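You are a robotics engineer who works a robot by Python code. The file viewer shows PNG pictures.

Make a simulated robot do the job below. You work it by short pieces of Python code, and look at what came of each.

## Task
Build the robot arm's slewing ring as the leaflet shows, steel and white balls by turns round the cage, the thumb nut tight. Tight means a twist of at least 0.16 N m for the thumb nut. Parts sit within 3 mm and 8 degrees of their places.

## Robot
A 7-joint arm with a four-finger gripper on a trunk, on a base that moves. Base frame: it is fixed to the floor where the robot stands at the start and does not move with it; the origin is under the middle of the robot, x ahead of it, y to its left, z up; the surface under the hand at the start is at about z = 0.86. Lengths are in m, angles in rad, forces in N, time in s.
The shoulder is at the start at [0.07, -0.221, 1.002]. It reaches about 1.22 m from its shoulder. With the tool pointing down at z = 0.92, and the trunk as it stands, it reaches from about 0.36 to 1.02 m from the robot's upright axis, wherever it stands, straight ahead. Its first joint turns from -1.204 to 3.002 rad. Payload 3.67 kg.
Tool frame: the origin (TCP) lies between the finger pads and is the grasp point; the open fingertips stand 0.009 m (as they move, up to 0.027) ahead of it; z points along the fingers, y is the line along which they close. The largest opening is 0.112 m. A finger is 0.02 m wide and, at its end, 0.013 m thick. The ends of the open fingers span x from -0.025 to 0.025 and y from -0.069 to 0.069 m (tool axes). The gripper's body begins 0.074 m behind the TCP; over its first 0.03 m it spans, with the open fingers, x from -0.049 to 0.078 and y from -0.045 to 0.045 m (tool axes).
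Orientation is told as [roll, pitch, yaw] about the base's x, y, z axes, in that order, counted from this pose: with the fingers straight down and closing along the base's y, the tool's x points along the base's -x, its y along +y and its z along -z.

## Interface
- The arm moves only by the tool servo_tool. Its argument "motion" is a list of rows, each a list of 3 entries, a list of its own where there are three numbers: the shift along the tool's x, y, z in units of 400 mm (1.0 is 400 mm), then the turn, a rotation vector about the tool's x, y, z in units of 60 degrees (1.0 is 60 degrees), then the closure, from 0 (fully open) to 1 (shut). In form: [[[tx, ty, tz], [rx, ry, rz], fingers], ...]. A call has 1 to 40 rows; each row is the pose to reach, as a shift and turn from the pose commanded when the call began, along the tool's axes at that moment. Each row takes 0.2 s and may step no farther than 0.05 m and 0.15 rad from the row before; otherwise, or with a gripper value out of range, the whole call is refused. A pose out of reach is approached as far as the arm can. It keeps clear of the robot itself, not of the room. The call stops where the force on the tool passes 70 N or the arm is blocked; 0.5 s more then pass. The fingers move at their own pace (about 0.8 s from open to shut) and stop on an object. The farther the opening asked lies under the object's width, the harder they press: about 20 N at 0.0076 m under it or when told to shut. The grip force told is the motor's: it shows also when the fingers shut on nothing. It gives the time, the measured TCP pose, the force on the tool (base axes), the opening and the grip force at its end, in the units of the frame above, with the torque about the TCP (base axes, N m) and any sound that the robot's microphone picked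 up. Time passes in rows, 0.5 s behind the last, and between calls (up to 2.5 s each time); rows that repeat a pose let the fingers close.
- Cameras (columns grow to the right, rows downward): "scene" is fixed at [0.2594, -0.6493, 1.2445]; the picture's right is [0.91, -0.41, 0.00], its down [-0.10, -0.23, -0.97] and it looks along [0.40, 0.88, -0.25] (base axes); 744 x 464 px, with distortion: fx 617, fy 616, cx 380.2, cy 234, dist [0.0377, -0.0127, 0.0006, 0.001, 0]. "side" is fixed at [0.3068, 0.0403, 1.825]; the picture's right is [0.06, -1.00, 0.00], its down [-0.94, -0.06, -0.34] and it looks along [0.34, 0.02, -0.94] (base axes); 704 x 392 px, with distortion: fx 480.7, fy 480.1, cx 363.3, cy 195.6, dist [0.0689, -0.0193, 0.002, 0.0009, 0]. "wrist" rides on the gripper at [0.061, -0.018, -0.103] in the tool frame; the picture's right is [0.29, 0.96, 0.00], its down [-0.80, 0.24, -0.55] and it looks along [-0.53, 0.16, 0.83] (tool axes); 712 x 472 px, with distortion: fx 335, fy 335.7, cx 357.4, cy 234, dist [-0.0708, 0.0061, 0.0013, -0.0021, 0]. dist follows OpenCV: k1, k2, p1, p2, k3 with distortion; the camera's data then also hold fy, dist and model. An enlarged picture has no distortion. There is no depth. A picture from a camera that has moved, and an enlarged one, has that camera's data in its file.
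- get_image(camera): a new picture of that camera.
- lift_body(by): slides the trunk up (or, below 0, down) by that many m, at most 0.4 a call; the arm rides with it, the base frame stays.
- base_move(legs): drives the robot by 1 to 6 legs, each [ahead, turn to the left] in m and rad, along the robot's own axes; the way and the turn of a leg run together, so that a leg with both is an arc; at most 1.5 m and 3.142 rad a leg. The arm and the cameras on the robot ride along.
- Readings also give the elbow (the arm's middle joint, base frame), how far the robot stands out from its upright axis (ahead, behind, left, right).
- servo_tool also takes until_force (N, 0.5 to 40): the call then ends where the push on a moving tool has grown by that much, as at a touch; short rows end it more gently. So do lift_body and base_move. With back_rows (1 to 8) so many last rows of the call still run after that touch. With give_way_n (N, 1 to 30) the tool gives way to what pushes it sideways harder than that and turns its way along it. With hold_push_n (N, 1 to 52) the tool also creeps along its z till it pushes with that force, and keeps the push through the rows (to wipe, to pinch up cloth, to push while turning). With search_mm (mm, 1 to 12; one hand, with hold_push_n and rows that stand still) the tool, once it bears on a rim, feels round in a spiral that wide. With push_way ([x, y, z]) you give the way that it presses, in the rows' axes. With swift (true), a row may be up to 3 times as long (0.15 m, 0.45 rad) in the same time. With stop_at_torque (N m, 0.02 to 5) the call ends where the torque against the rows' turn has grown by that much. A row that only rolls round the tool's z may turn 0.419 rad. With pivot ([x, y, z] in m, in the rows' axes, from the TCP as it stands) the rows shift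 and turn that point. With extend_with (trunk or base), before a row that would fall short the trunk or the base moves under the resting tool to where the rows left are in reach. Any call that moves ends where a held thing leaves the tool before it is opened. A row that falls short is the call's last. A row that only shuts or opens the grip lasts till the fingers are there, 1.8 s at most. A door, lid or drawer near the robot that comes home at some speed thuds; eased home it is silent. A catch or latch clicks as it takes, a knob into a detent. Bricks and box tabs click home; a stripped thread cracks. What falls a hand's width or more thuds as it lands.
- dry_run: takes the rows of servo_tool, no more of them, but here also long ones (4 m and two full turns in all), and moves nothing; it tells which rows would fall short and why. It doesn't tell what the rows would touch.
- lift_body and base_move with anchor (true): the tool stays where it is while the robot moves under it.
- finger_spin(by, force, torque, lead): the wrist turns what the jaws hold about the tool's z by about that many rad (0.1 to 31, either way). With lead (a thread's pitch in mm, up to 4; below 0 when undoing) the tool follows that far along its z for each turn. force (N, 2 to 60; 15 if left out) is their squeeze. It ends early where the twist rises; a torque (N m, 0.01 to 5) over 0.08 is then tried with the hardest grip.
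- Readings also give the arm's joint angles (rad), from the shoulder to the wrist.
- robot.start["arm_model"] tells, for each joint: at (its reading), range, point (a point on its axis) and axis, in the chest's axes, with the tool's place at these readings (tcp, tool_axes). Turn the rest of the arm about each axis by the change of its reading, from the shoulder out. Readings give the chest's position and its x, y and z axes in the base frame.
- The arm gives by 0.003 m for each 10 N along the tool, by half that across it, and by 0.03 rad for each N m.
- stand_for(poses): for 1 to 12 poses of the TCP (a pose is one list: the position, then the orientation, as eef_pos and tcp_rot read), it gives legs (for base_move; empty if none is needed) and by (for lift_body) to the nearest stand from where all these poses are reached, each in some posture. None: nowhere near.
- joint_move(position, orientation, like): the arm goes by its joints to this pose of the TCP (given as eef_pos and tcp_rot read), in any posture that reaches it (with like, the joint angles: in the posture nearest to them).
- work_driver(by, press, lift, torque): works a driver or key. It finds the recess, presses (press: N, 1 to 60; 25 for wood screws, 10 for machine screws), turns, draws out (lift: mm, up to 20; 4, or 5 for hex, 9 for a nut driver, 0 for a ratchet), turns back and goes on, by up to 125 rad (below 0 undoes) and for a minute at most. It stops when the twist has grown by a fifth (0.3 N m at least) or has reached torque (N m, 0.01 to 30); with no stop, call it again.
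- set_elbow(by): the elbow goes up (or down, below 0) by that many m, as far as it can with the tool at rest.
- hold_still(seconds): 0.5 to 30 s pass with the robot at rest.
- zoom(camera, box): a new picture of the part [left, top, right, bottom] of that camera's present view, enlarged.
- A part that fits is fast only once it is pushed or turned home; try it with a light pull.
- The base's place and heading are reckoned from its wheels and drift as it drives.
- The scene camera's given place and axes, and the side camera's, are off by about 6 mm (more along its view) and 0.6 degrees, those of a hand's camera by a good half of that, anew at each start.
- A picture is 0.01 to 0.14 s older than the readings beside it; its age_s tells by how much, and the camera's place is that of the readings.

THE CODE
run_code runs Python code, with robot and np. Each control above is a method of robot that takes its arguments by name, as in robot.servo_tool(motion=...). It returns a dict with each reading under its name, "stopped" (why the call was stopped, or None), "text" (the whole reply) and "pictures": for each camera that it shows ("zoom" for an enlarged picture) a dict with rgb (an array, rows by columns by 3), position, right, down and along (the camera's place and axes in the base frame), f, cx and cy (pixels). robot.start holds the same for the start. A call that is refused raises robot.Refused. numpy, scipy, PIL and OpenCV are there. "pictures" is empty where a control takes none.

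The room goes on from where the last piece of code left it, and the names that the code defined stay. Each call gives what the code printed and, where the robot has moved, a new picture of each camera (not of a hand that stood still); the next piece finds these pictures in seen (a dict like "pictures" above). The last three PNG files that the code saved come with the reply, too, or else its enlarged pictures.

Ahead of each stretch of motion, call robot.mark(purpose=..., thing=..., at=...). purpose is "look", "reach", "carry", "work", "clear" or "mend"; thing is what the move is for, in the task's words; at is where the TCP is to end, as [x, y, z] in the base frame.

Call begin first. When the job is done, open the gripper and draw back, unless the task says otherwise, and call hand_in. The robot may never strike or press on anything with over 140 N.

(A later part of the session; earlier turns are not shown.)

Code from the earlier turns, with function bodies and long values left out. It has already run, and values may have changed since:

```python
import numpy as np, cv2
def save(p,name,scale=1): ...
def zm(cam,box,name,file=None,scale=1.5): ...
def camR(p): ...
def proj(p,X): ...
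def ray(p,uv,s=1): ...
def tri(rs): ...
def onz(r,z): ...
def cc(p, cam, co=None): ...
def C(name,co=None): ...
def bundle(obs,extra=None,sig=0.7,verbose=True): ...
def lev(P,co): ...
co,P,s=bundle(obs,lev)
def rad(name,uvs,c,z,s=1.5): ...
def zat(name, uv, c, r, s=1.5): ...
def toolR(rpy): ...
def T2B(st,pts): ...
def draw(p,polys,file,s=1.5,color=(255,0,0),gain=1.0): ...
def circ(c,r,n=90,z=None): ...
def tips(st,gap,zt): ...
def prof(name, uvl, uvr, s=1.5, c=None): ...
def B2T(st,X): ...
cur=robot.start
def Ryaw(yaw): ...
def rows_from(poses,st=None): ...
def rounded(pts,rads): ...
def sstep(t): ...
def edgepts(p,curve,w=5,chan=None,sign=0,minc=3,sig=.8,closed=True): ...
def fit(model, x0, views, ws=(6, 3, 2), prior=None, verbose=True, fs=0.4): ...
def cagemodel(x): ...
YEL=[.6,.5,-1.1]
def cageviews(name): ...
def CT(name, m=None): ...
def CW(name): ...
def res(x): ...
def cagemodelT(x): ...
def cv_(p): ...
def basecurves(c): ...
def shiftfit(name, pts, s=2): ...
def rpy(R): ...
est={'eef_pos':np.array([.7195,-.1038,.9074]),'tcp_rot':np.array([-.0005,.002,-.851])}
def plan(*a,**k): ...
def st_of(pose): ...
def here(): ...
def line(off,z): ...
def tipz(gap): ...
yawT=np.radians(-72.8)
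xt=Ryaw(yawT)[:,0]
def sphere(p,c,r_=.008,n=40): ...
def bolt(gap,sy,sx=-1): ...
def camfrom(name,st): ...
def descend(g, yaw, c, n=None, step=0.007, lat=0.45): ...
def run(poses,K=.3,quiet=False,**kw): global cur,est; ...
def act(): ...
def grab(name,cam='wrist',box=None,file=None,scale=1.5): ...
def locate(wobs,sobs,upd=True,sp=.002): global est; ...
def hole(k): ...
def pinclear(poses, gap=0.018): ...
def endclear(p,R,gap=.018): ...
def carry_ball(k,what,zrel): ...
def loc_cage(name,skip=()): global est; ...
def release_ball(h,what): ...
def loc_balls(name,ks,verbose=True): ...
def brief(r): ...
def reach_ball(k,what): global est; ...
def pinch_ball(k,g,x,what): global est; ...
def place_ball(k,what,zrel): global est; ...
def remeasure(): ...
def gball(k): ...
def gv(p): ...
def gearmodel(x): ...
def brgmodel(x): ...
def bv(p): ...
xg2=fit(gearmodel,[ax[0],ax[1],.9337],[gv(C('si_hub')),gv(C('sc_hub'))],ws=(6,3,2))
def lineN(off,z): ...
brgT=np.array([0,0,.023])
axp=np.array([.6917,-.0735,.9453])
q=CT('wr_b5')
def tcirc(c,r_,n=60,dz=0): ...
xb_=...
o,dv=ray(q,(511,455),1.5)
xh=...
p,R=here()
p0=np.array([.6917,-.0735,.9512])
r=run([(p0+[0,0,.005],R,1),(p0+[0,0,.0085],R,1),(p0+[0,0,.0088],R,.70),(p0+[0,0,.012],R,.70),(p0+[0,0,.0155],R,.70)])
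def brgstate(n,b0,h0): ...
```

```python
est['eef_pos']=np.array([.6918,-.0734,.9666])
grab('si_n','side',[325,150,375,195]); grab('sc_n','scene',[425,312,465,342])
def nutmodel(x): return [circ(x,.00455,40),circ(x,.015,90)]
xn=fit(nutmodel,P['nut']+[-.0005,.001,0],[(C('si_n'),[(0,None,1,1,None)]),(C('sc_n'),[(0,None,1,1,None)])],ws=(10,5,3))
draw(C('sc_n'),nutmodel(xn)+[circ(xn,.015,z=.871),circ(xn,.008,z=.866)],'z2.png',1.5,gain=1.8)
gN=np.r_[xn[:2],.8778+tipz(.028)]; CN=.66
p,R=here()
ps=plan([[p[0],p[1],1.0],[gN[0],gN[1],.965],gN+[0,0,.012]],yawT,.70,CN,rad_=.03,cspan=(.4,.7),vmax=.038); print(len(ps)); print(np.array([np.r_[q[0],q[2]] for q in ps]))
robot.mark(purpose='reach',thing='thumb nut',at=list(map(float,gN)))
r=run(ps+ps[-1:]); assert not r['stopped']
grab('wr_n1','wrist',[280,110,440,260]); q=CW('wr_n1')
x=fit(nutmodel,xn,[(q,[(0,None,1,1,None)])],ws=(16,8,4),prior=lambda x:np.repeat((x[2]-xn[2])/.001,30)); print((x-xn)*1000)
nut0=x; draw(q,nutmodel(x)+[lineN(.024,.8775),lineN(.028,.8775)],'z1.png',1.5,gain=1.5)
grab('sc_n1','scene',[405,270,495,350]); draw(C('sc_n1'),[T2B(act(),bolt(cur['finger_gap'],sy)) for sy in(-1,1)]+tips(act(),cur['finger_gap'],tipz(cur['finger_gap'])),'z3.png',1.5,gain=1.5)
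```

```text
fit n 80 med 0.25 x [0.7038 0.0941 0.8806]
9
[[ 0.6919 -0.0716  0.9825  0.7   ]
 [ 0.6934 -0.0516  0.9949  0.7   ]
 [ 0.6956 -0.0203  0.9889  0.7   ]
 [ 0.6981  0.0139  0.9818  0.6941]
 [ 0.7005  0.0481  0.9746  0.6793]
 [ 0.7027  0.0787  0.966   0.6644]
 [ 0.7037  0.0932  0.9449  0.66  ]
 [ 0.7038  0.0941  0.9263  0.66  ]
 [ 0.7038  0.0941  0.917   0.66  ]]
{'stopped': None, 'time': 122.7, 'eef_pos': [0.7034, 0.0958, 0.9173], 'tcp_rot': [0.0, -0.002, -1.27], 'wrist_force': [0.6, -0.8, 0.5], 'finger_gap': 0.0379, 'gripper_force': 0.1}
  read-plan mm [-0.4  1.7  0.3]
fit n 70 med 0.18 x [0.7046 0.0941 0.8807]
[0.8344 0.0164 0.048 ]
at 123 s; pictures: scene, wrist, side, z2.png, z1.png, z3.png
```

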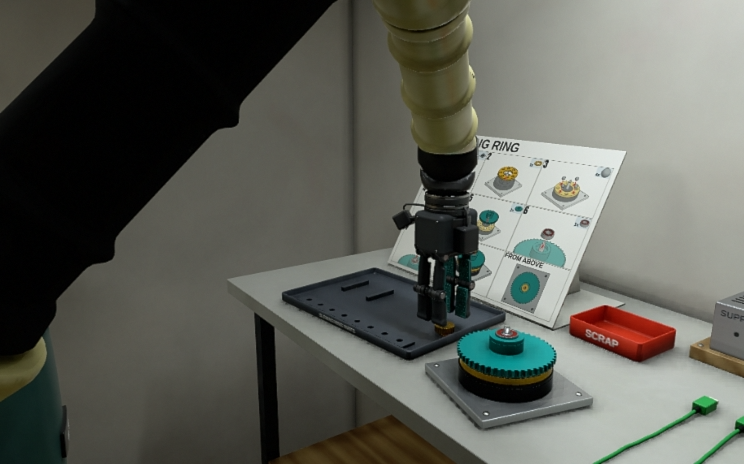

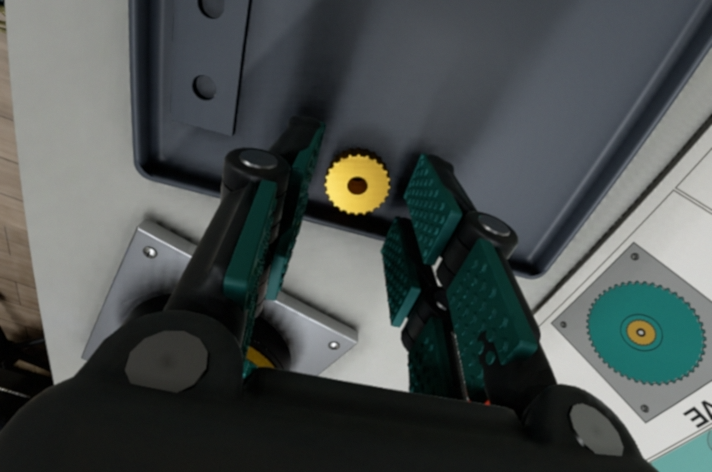

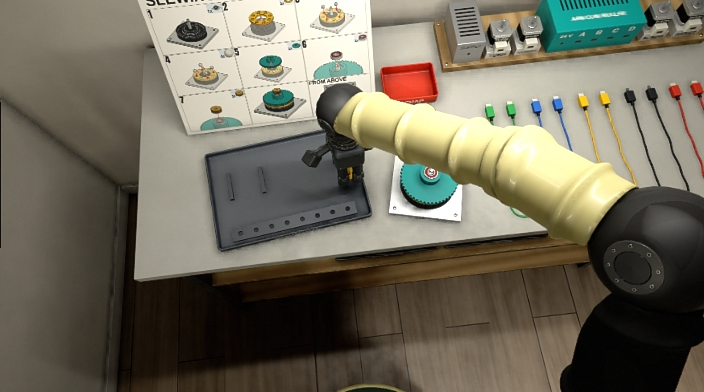

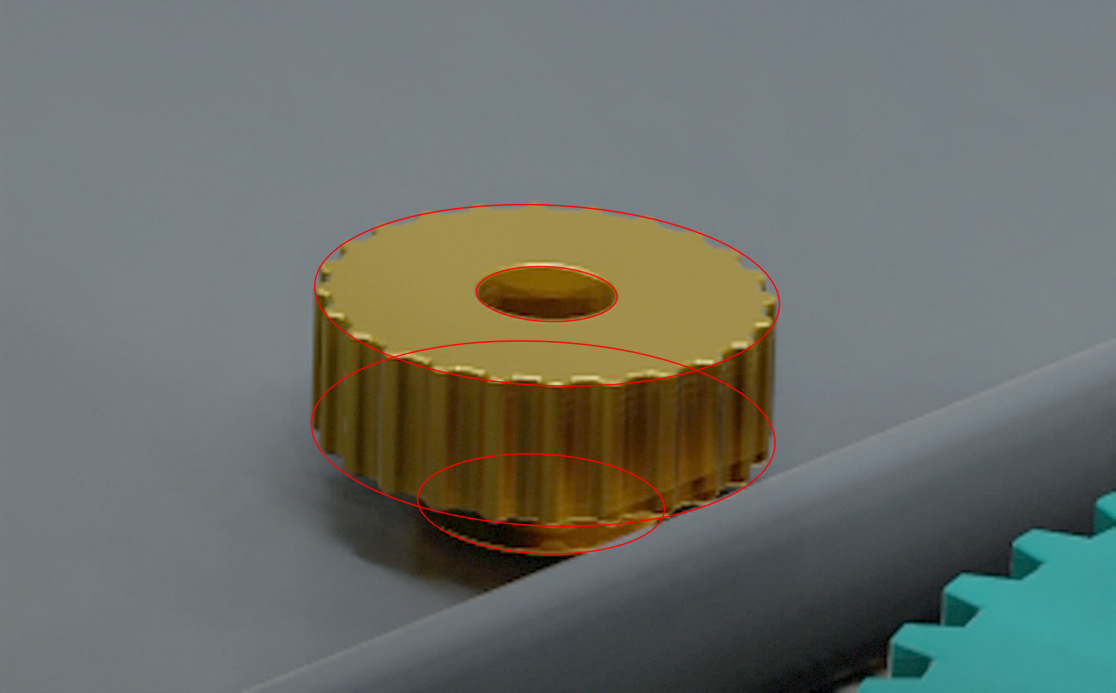

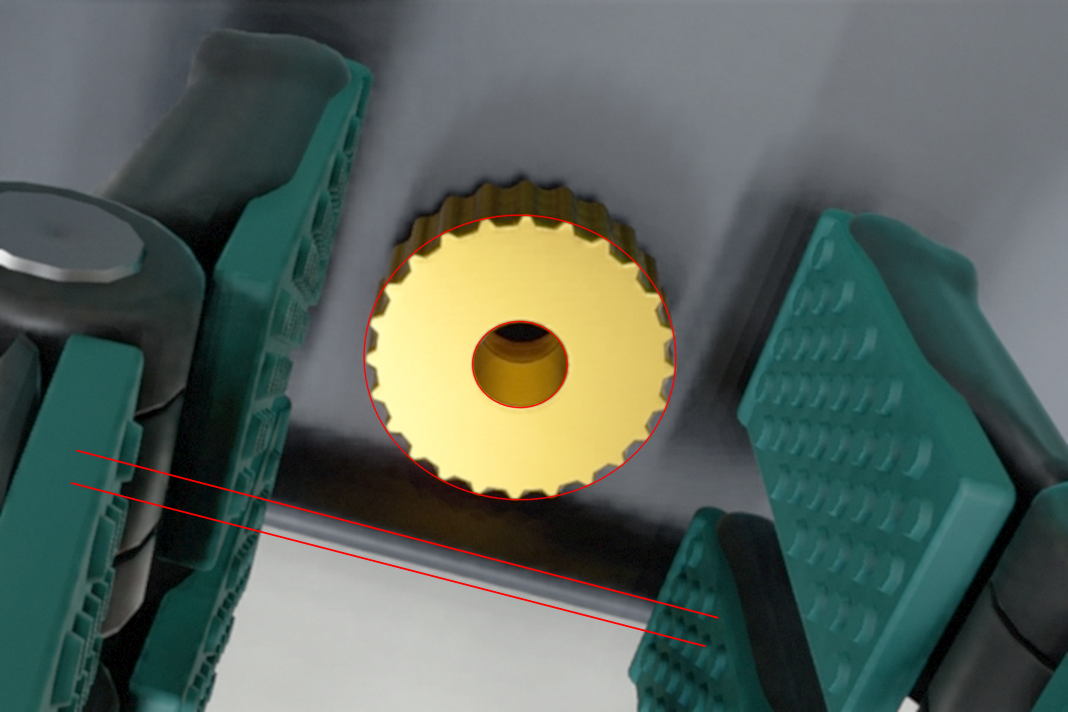

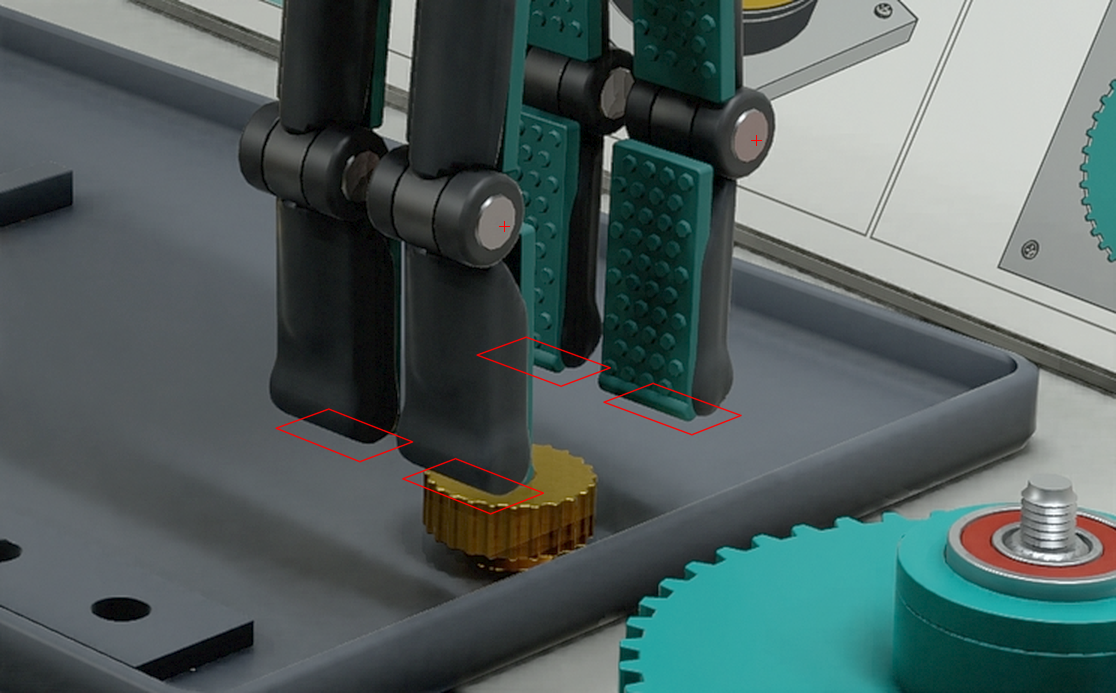

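```python
locate([('wr_n1',xn,(520,364),1.5)],[('sc_n1',bolt(.0379,-1),(497,222),1.5),('sc_n1',bolt(.0379,1),(750,135),1.5)]); print(est)
gN=np.r_[xn[:2],.8750+tipz(.028)]+.0007*xt
robot.mark(purpose='reach',thing='thumb nut',at=list(map(float,gN)))
r=run(descend(gN,yawT,CN,n=4),until_force=3); print(r['ft_torque'])
grab('wr_n2','wrist',[280,110,440,260]); q=CT('wr_n2')
grab('sc_n2','scene',[405,270,495,350]); draw(C('sc_n2'),[T2B(act(),bolt(cur['finger_gap'],sy)) for sy in(-1,1)],'z3.png',1.5,gain=1.5)
x=fit(lambda x:[tcirc(x,.00455,40)],B2T(act(),xn)[0],[(q,[(0,None,1,1,None)])],ws=(16,8,4)); print('nut in tool',x*1000,B2T(act(),xn)*1000)
draw(q,[tcirc(x,.00455),tcirc(x,.015)],'z1.png',1.5,gain=1.3)
```

```text
locate [-1.1  0.2  0.8  0.  -0.  -0. ] [-0.  -0.   0.2 -0.1 -0.1  0.2]
{'eef_pos': array([0.7025, 0.0952, 0.918 ]), 'tcp_rot': array([ 0.    , -0.0002, -1.2705])}
{'stopped': "stopped in row 4: the force on the tool changed by as much as was asked; the commanded pose now lies on the row's line, as far along as the tool got", 'time': 124.2, 'eef_pos': [0.7054, 0.0937, 0.9025], 'tcp_rot': [-0.004, -0.002, -1.272], 'wrist_force': [0.2, 0.2, 1.1], 'finger_gap': 0.0379, 'gripper_force': 0.1}
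  > stopped in row 4: the force on the tool changed by as much as was asked; the commanded pose now lies on the row's line, as far along as the tool got
  read-plan mm [ 1.8 -1.1  0.3]
[-0.06, 0.04, -0.01]
fit n 40 med 0.08 x [ 0.0006 -0.      0.0207]
nut in tool [ 0.625  -0.0385 20.7336] [[ 0.9219 -1.3249 21.8557]]
at 124 s; pictures: scene, wrist, side, z3.png, z1.png
```

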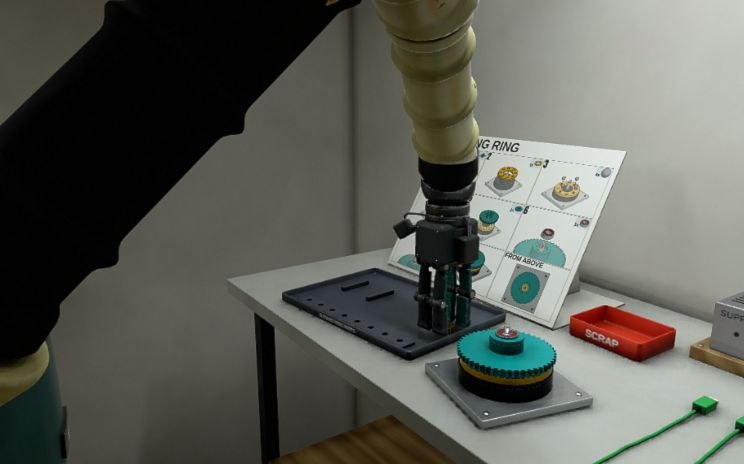

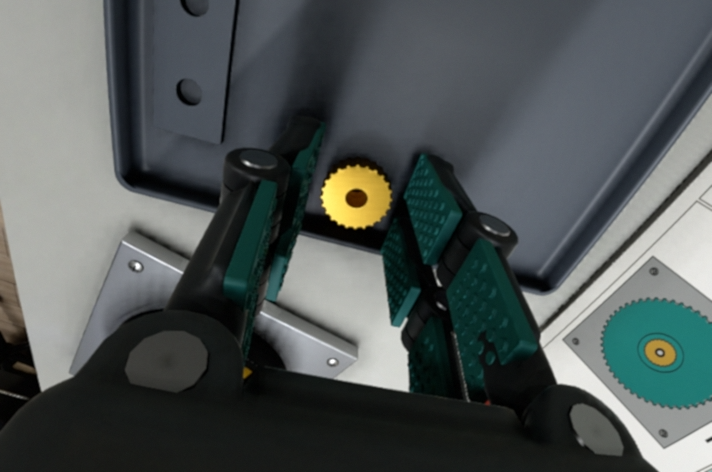

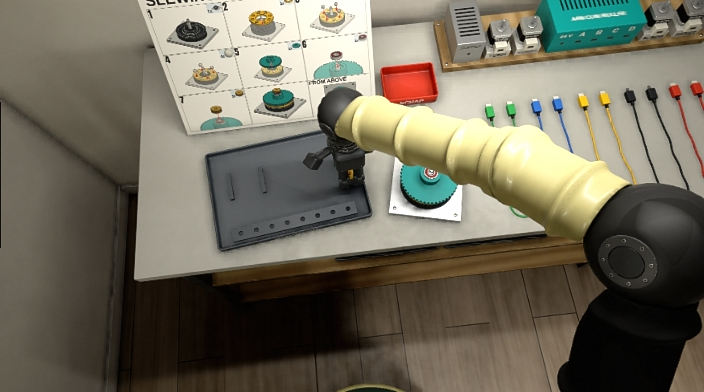

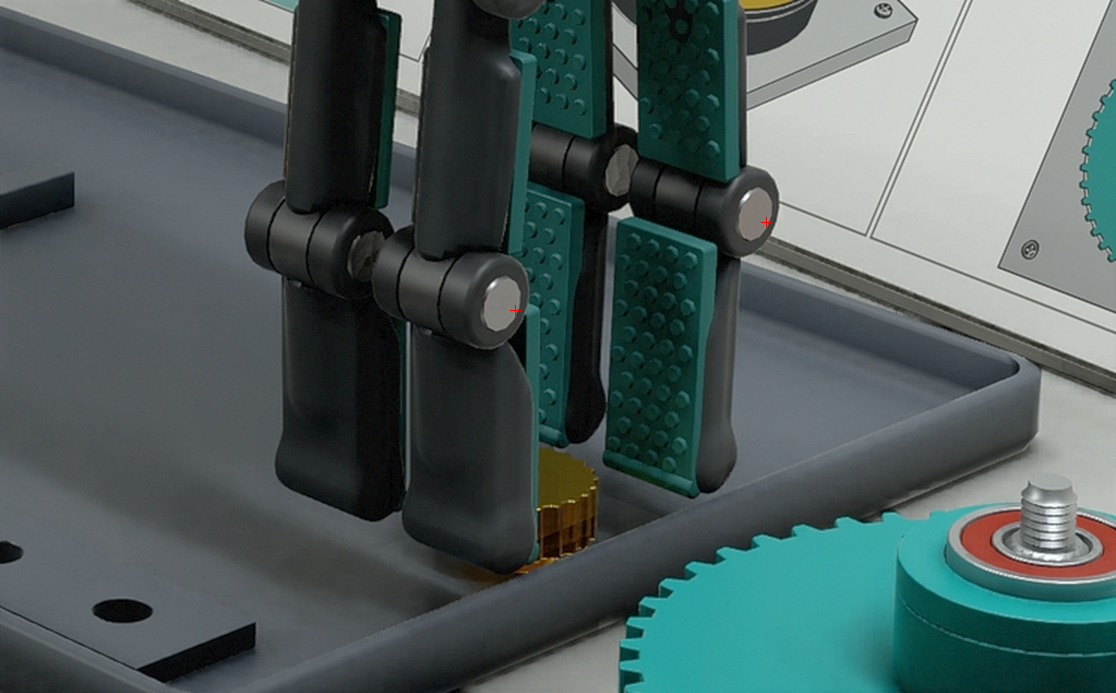

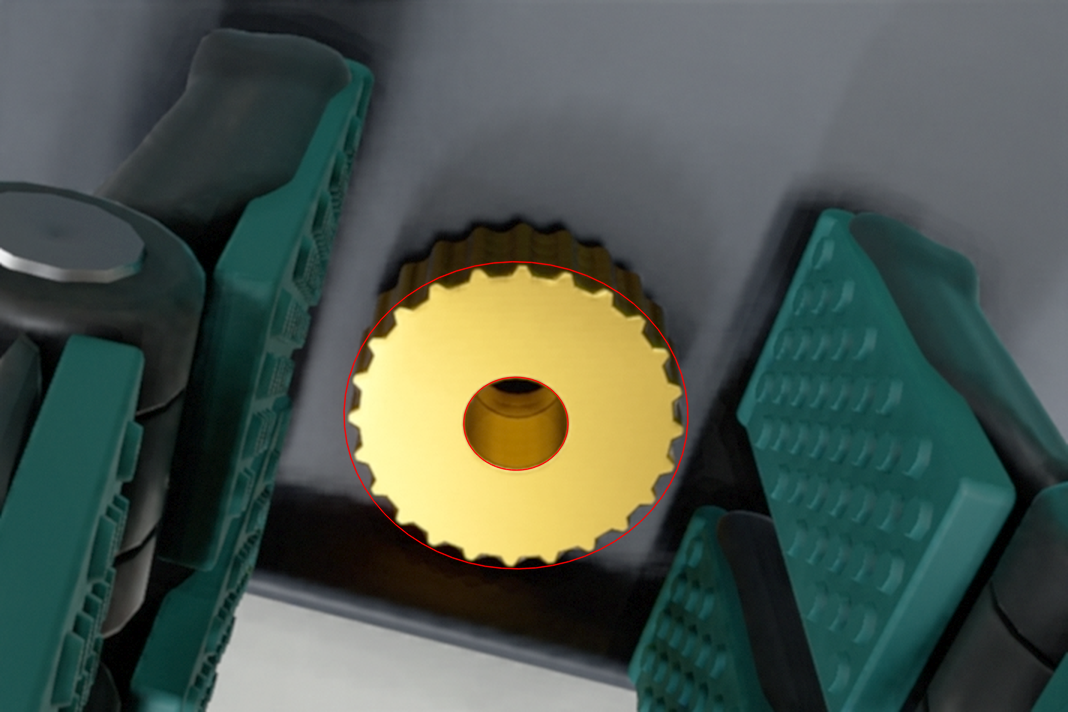

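```python
est={'eef_pos':np.array([.7038,.0946,.9035]),'tcp_rot':np.array([0,0,yawT])}
p,R=here()
r=run([(p,R,.72),(p,R,1),(p,R,1)])
grab('wr_n3','wrist',[280,110,440,260]); q=CT('wr_n3')
x=fit(lambda x:[tcirc(x,.00458,40)],[-.0005,0,.023],[(q,[(0,None,1,1,None)])],ws=(16,8,4),prior=lambda x:np.repeat((x[2]-.023)/.0005,30)); print('nut in tool',x*1000); nutT=x.copy()
draw(q,[tcirc(x,.00455),tcirc(x,.015)],'z1.png',1.5,gain=1.3)
yawN=np.radians(10)
p,R=here(); hN=np.r_[axp[:2]-(Ryaw(yawN)@nutT)[:2],.9453+.023+.0147+.005]
ps=plan([[p[0],p[1],1.003],[hN[0],hN[1],1.003],hN],yawN,1,rad_=.06,vmax=.035,yspan=(.12,1)); print(len(ps)); print(np.array([np.r_[q_[0],rpy(q_[1])[2]] for q_ in ps]))
```

```text
{'stopped': None, 'time': 125.5, 'eef_pos': [0.7056, 0.0935, 0.9028], 'tcp_rot': [-0.004, -0.002, -1.272], 'wrist_force': [0.3, 1.1, 0.1], 'finger_gap': 0.0273, 'gripper_force': 19.9}
  read-plan mm [ 1.8 -1.1 -0.7]
fit n 70 med 0.03 x [-0.0003 -0.0001  0.023 ]
nut in tool [-0.332  -0.0946 22.9869]
15
[[ 0.7038  0.0946  0.9126 -1.2706]
 [ 0.7038  0.0946  0.9259 -1.2592]
 [ 0.7038  0.0946  0.9428 -1.1881]
 [ 0.7037  0.0927  0.9622 -1.0966]
 [ 0.7031  0.0846  0.9819 -0.9886]
 [ 0.7018  0.0676  0.9965 -0.8678]
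 [ 0.7002  0.0454  1.0024 -0.7379]
 [ 0.6985  0.0225  1.003  -0.6027]
 [ 0.6968  0.0006  1.003  -0.4661]
 [ 0.6953 -0.0197  1.003  -0.3316]
 [ 0.694  -0.0378  1.0022 -0.2033]
 [ 0.6929 -0.0531  1.0004 -0.0847]
 [ 0.692  -0.0649  0.9972  0.0203]
 [ 0.6915 -0.0719  0.9924  0.108 ]
 [ 0.6914 -0.0735  0.988   0.1745]]
at 125 s; pictures: scene, wrist, side, z1.png
```

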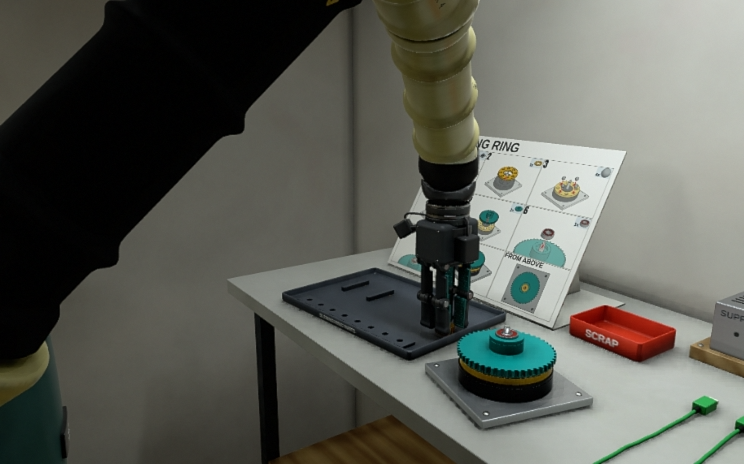

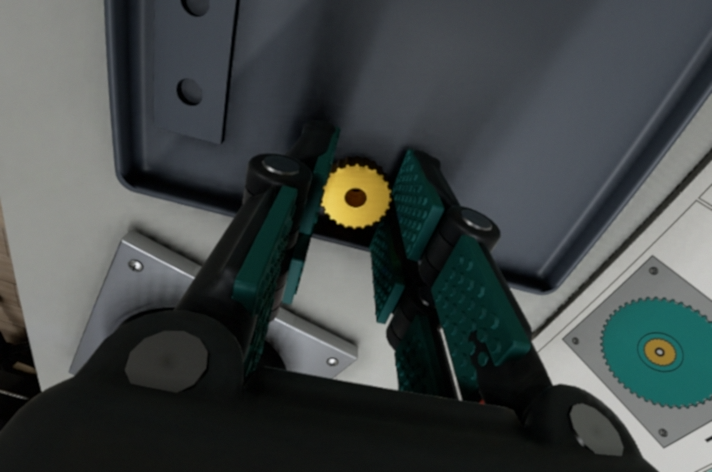

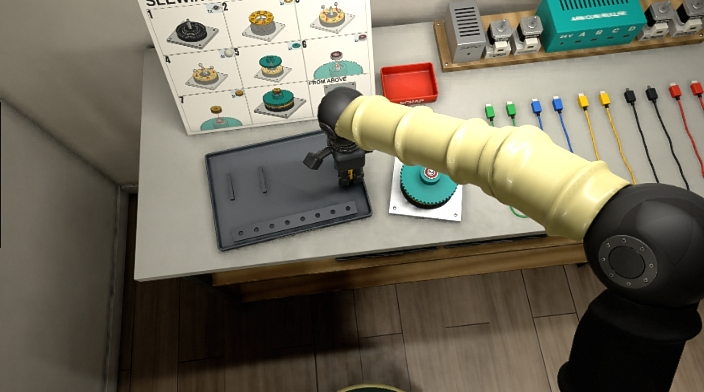

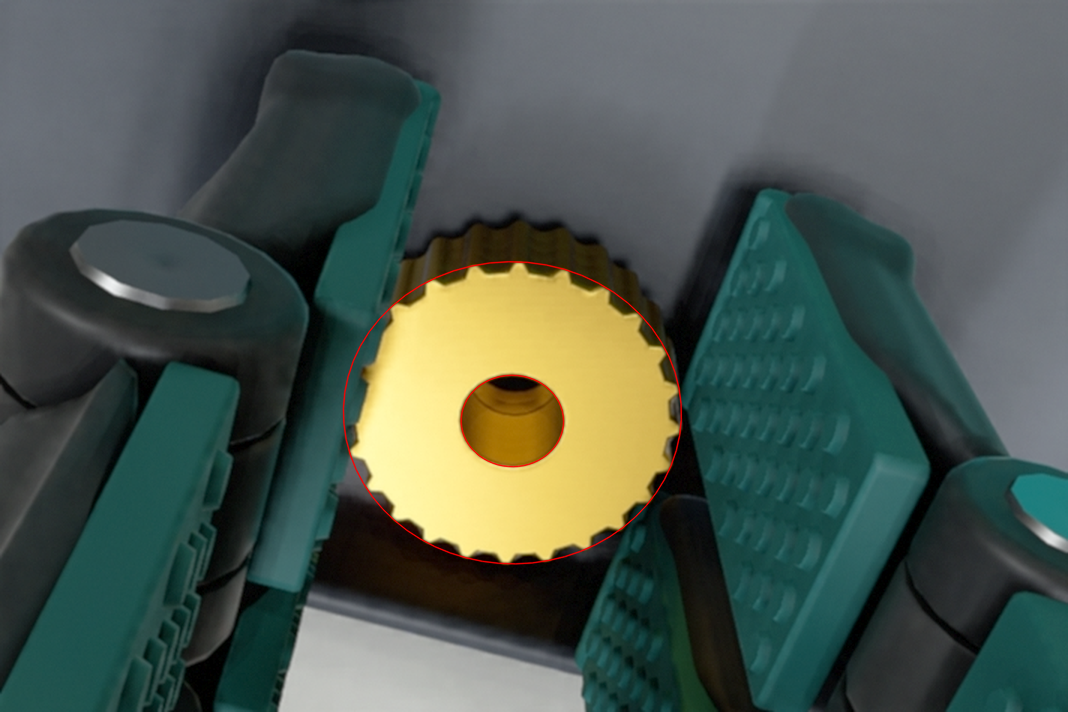

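```python
robot.mark(purpose='carry',thing='thumb nut',at=[float(hN[0]),float(hN[1]),.982])
r=run(ps+ps[-1:]); assert not r['stopped']; print(r['joint angles'])
grab('wr_n4','wrist',[280,110,440,260]); q=CT('wr_n4')
x=fit(lambda x:[tcirc(x,.00458,40)],nutT,[(q,[(0,None,1,1,None)])],ws=(16,8,4),prior=lambda x:np.repeat((x[2]-.023)/.0005,30)); print('nut in tool',x*1000)
def nutcurves(c): return [circ(c,.015),circ(c-[0,0,.0098],.015),circ(c-[0,0,.0146],.008)]
grab('wr_n4f'); draw(CW('wr_n4f'),gearmodel(xg2)[3:]+[P[k][None] for k in('s1','s2','s3','s4')],'z1.png',2)
grab('sc_n4','scene',[470,275,550,350]); draw(C('sc_n4'),[T2B(act(),bolt(cur['finger_gap'],sy,sx)) for sy in(-1,1) for sx in(1,)]+nutcurves(T2B(act(),nutT)[0]),'z2.png',2,gain=1.5)
grab('si_n4','side',[405,135,465,195]); draw(C('si_n4'),[T2B(act(),bolt(cur['finger_gap'],sy,sx)) for sy in(-1,1) for sx in(1,)]+nutcurves(T2B(act(),nutT)[0])[:1],'z3.png',1.5,gain=1.5)
```

```text
{'stopped': None, 'time': 128.8, 'eef_pos': [0.6937, -0.0736, 0.9872], 'tcp_rot': [0.004, -0.001, 0.175], 'wrist_force': [-0.2, -0.5, -0.2], 'finger_gap': 0.0273, 'gripper_force': 19.9}
  read-plan mm [ 2.3 -0.1 -0.8]
[2.37, 0.506, 0.935, 1.819, -0.925, -1.283, 0.813]
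fit n 70 med 0.01 x [-0.0004 -0.0001  0.023 ]
nut in tool [-0.3589 -0.0642 23.0007]
at 129 s; pictures: scene, wrist, side, z1.png, z2.png, z3.png
```

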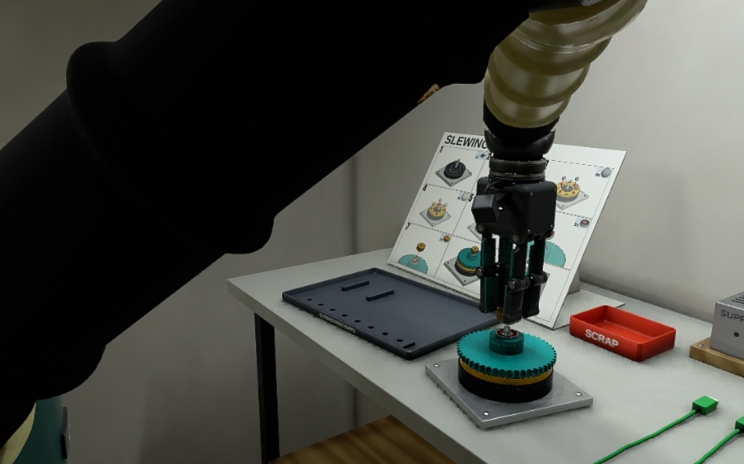

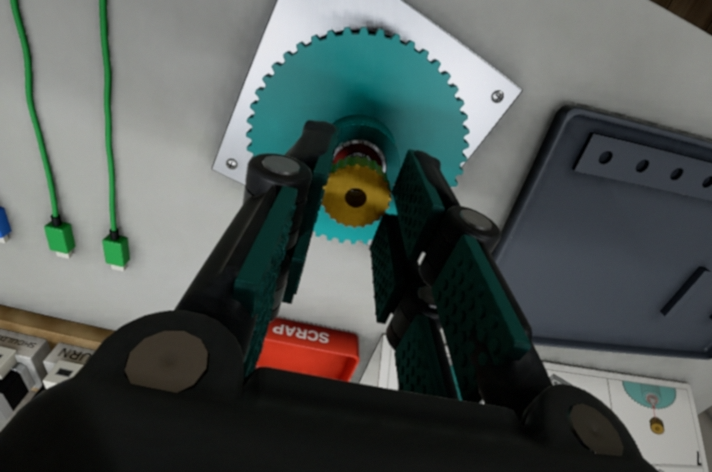

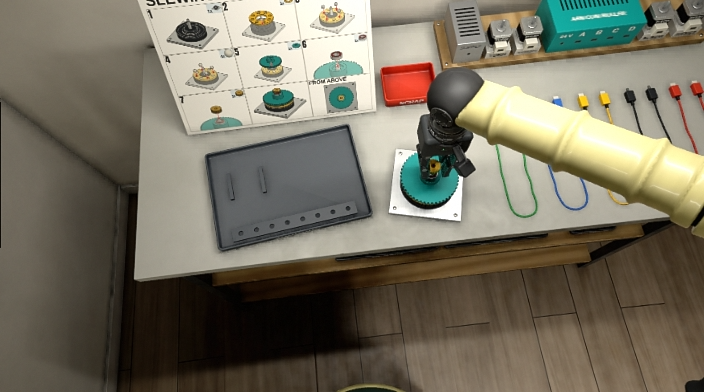

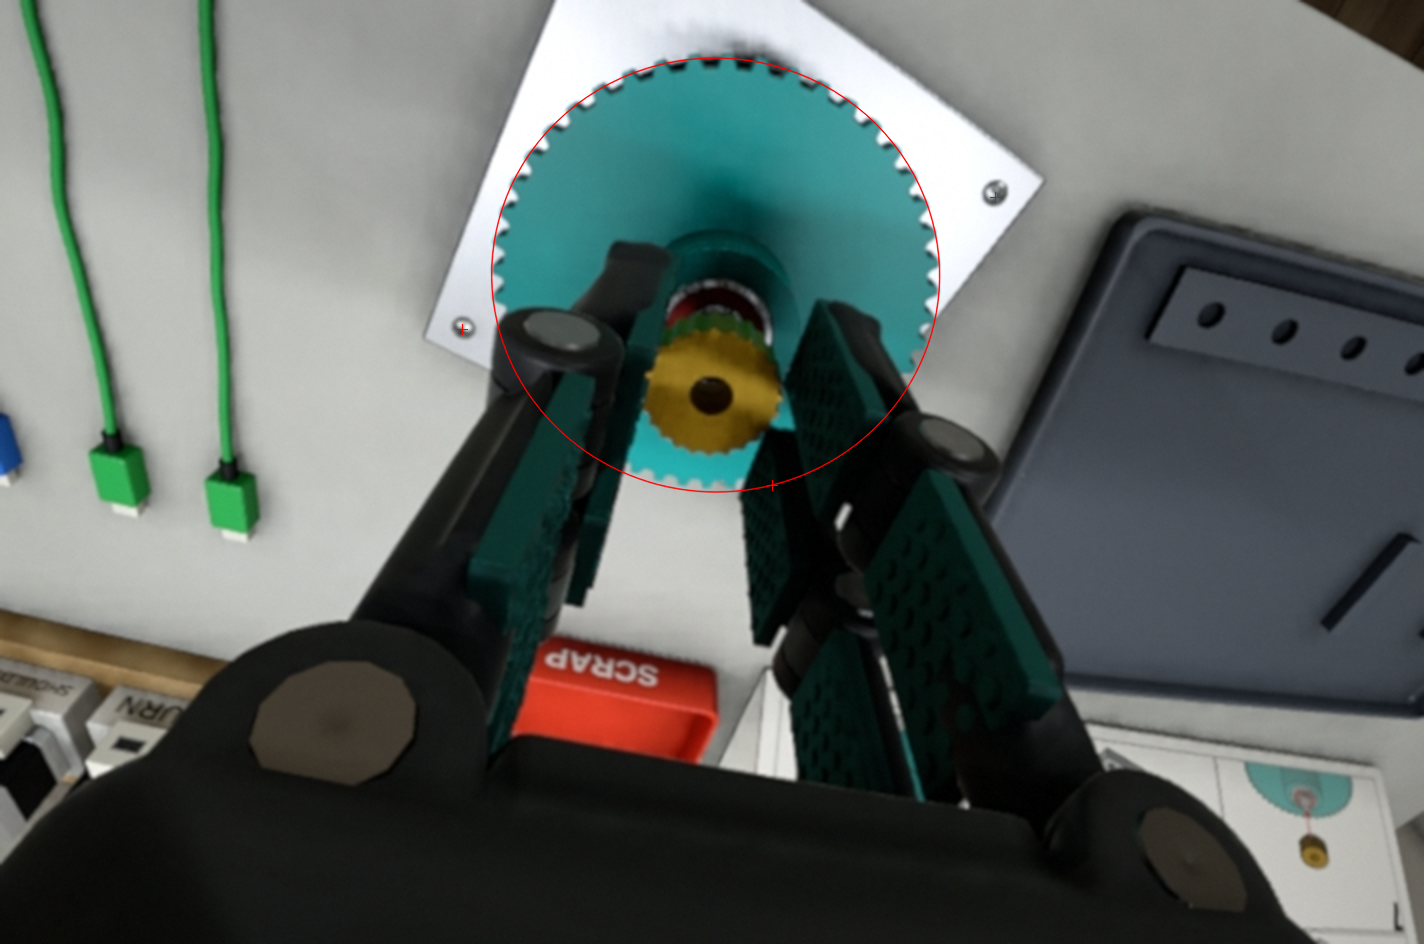

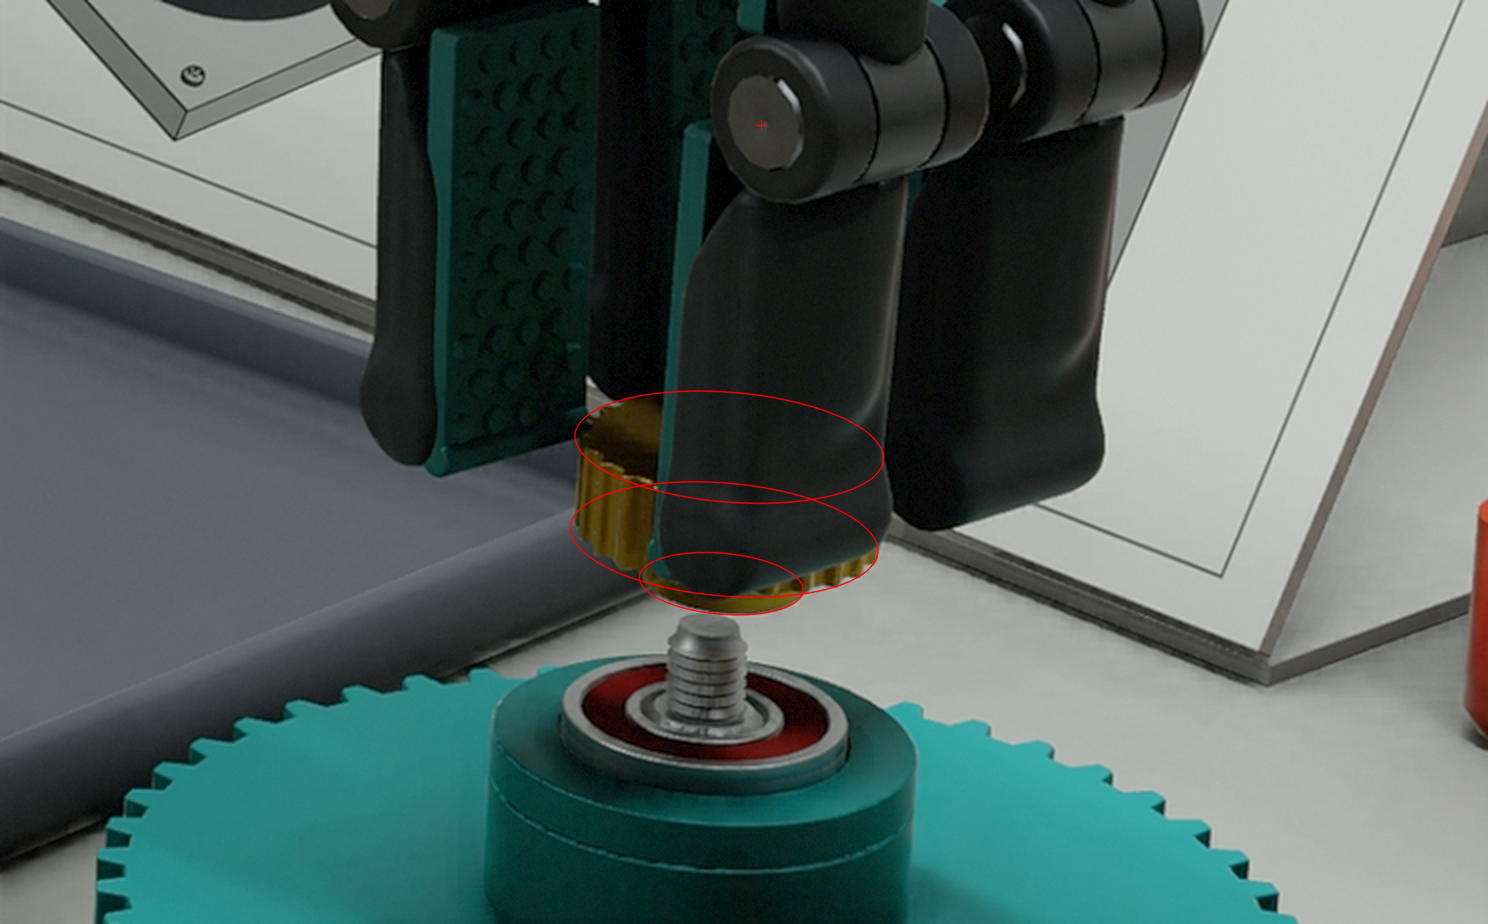

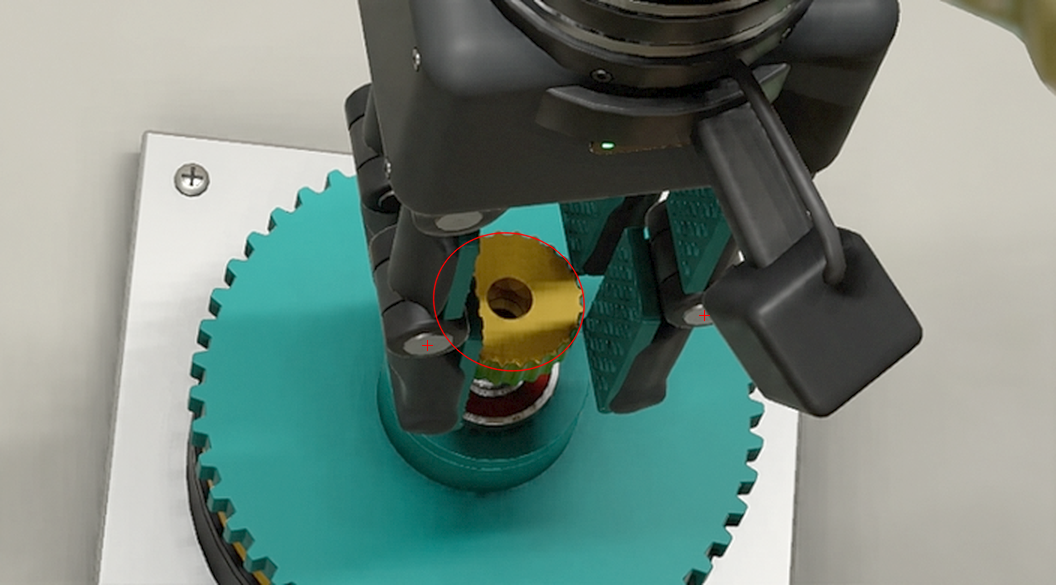

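```python
n0=T2B(act(),nutT)[0]
def nm(x): return [circ(x,.00458,40),circ(x-[0,0,.0146],.008,90)]
d_=(np.array(C('sc_n4')['position'])-n0)[:2]; d_/=np.linalg.norm(d_); a=np.linspace(0,2*np.pi,90,endpoint=False); front=(np.c_[np.cos(a),np.sin(a)]@d_)>.15
xf=fit(nm,n0,[(C('si_n4'),[(0,None,1,1,None)]),(C('sc_n4'),[(1,YEL,-1,1,front)])],ws=(5,3,2)); print((xf-axp)*1000,(n0-axp)*1000)
xl=locate([('wr_n4f',P['s3'],(463,327),2),('wr_n4f',P['s1'],(995,192),2)],[('sc_n4',bolt(.0273,-1,1),(764,123),2),('si_n4',nutT,(510,299),1.5)],upd=False); print((n0+xl[:3]-axp)*1000)
```

```text
fit n 81 med 0.25 x [ 0.6933 -0.0736  0.9648]
[ 1.6288 -0.0906 19.5456] [ 1.1784  0.027  19.3133]
locate [ 0.6  0.1  0.2  0.3 -0.6 -0.9] [-0.7 -0.2  0.6  2.1  0.6 -0.4 -1.  -0.7]
[ 1.7835  0.1069 19.506 ]
at 129 s; pictures: none, as the robot has not moved
```

```python
est['eef_pos']=est['eef_pos']+(xf-n0)
p,R=here(); R=Ryaw(yawN); d=np.array([-.0016,.0001,0])
r=run([(p+d+[0,0,-z],R,1) for z in(.001,.003,.0045,.006,.0075,.009,.0105,.012)],until_force=4); print(r['ft_torque'])
def nutlook(n):
    grab('sc_'+n,'scene',[470,285,550,360]); grab('si_'+n,'side',[405,140,465,200]); grab('wr_'+n,'wrist',[280,110,440,260])
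nutlook('n5'); n0=T2B(act(),nutT)[0]
xf=fit(nm,n0+[0,0,.001],[(C('si_n5'),[(0,None,1,1,None)]),(C('sc_n5'),[(1,YEL,-1,1,front)])],ws=(10,5,3,2)); print((xf-axp)*1000,(n0-axp)*1000)
draw(C('sc_n5'),nutcurves(xf),'z2.png',2,gain=1.5); draw(C('si_n5'),nm(xf)[:1],'z3.png',1.3,gain=1.5); draw(CT('wr_n5'),[tcirc(nutT,.00458),tcirc(nutT,.015)],'z1.png',1.3,gain=1.5)
```

```text
{'stopped': "stopped in row 7: the force on the tool changed by as much as was asked; the commanded pose now lies on the row's line, as far along as the tool got", 'time': 130.7, 'eef_pos': [0.6916, -0.0731, 0.9797], 'tcp_rot': [0.003, -0.002, 0.173], 'wrist_force': [2.4, -1.2, -0.6], 'finger_gap': 0.0273, 'gripper_force': 20.0}
  > stopped in row 7: the force on the tool changed by as much as was asked; the commanded pose now lies on the row's line, as far along as the tool got
  read-plan mm [0.2 0.4 3.9]
[0.01, -0.07, 0.0]
fit n 81 med 0.23 x [ 0.6915 -0.0737  0.9572]
[-0.1589 -0.1924 11.8864] [ 0.2768  0.4399 11.4137]
at 131 s; pictures: scene, wrist, side, z2.png, z3.png, z1.png
```

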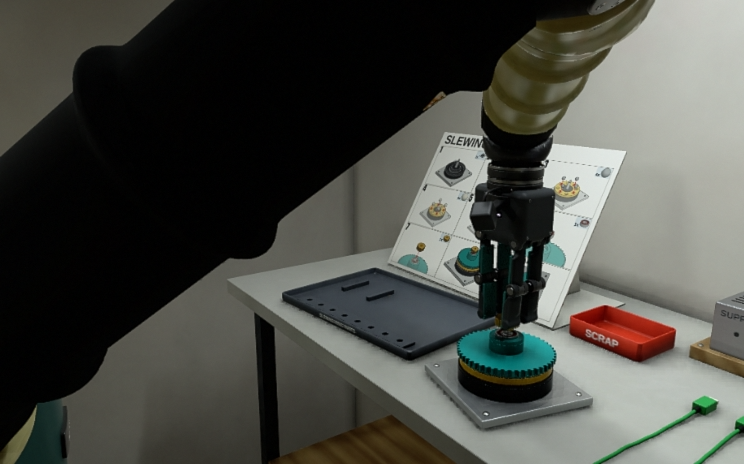

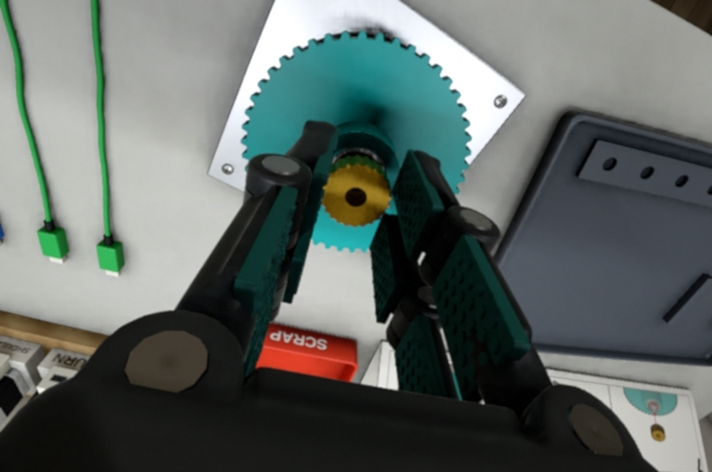

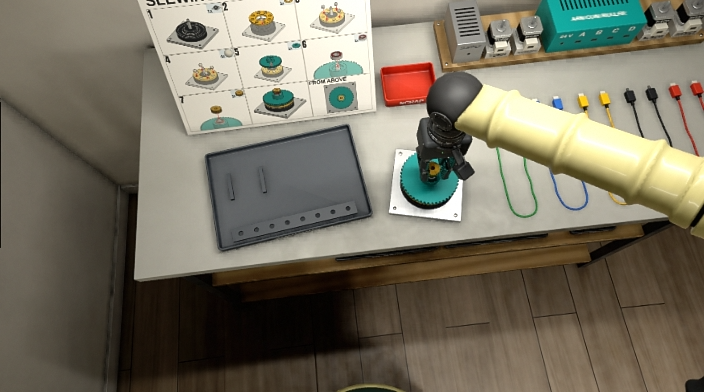

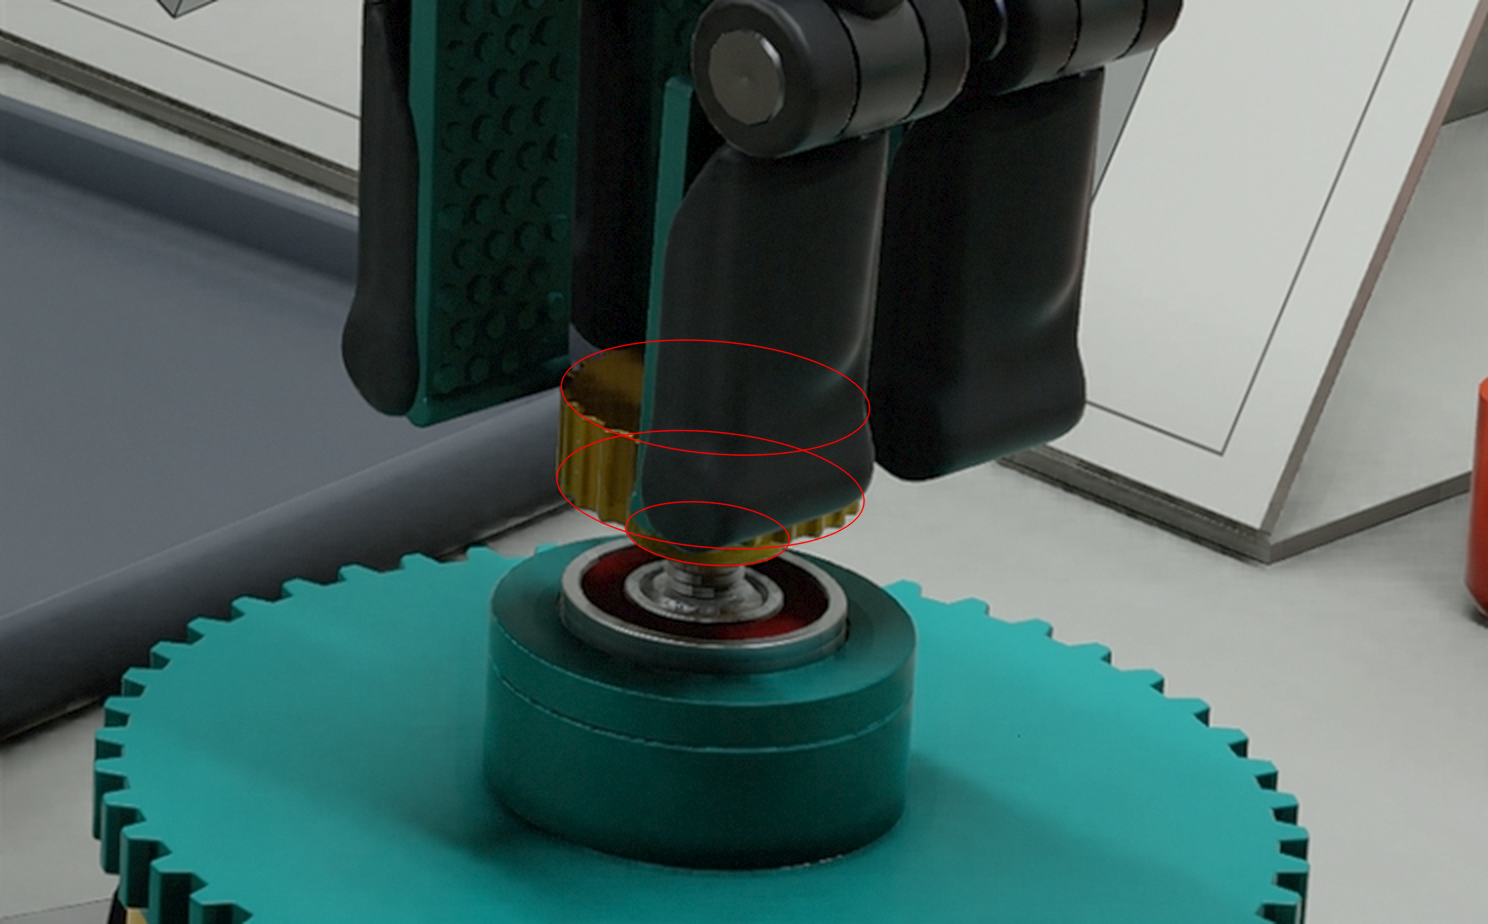

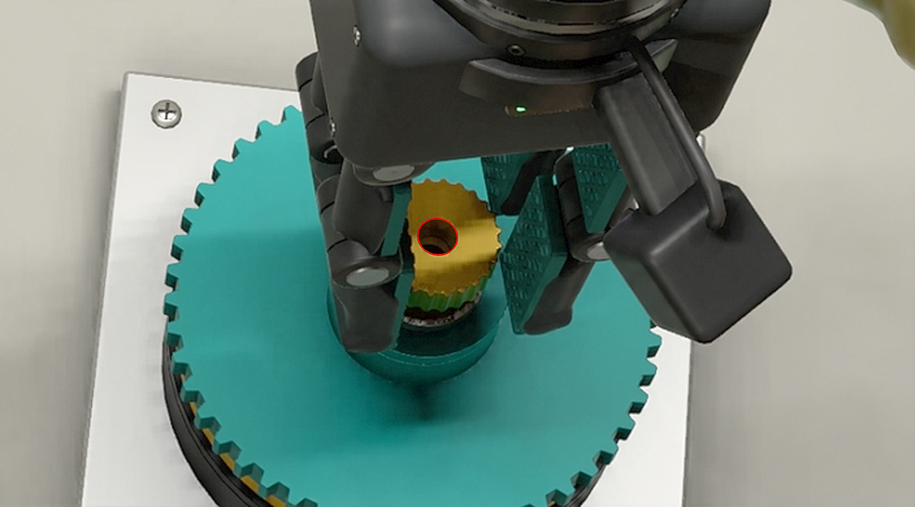

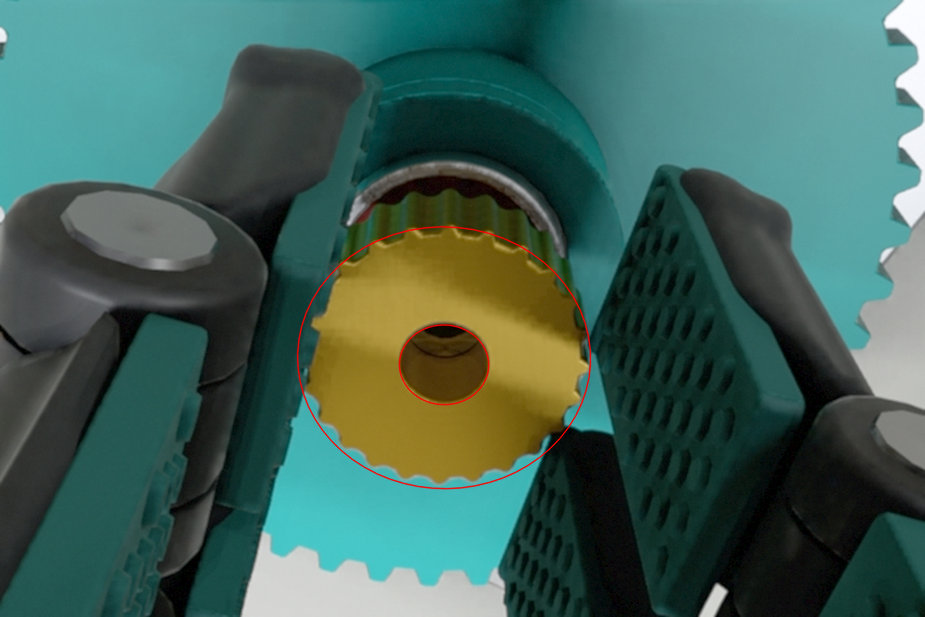

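```python
est={'eef_pos':xf-Ryaw(yawN)@nutT,'tcp_rot':np.array([0,0,yawN])}
robot.mark(purpose='work',thing='thumb nut',at=[float(axp[0]),float(axp[1]),.972])
rows=[[[0,0,0],[0,0,a/np.radians(60)],1] for a in(0,.2,.55,.9,1.25,1.6,1.85)]
r=robot.servo_tool(motion=rows,hold_push_n=4); cur=r; print(r['text'])
est={'eef_pos':np.array(r['eef_pos']),'tcp_rot':np.array(r['tcp_rot'])}
nutlook('n6')
def nutfit(n,x0):
    x=fit(lambda z:nm(np.r_[axp[:2]-[.0001,.0001],z]),[x0[2]],[(C('sc_'+n),[(1,YEL,-1,1,front)])],ws=(10,5,3,2)); return np.r_[axp[:2],x]
x6=nutfit('n6',xf); print('nut top',x6[2],'advance mm',(xf[2]-x6[2])*1000)
draw(C('sc_n6'),nutcurves(x6),'z2.png',2,gain=1.5); draw(CT('wr_n6'),[tcirc(nutT,.00458),tcirc(nutT,.015)],'z1.png',1.3,gain=1.5)
```

```text
time: 132.8
eef_pos: [0.6928, -0.0722, 0.9788]
tcp_rot: [0.007, 0.002, -1.679]
wrist_force: [3.6, 2.9, 2.8]
ft_torque: [0.11, -0.09, 0.03]
finger_gap: 0.0273
gripper_force: 18.7
joint angles: [2.634, 0.218, 0.506, 1.833, -0.501, -0.991, 2.335]
elbow: [0.3476, -0.3178, 1.4331]
joints allow a turn about the tool's z of: [1.222, -5.76]
trunk travel left (down, up): [-0.452, 0.388]
robot x, y, heading: [-0.0013, 0.0004, -0.003]
stands out: [0.759, 0.28, 0.3, 0.399]
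chest position: [0.0017, 0.0004, 1.0047]
chest axes: [[1.0, -0.0001, -0.0002], [0.0001, 1.0, -0.0003], [0.0002, 0.0003, 1.0]]
fit n 32 med 0.5 x [0.9567]
nut top 0.9567408762591927 advance mm 0.4455200633236567
at 133 s; pictures: scene, wrist, side, z2.png, z1.png
```

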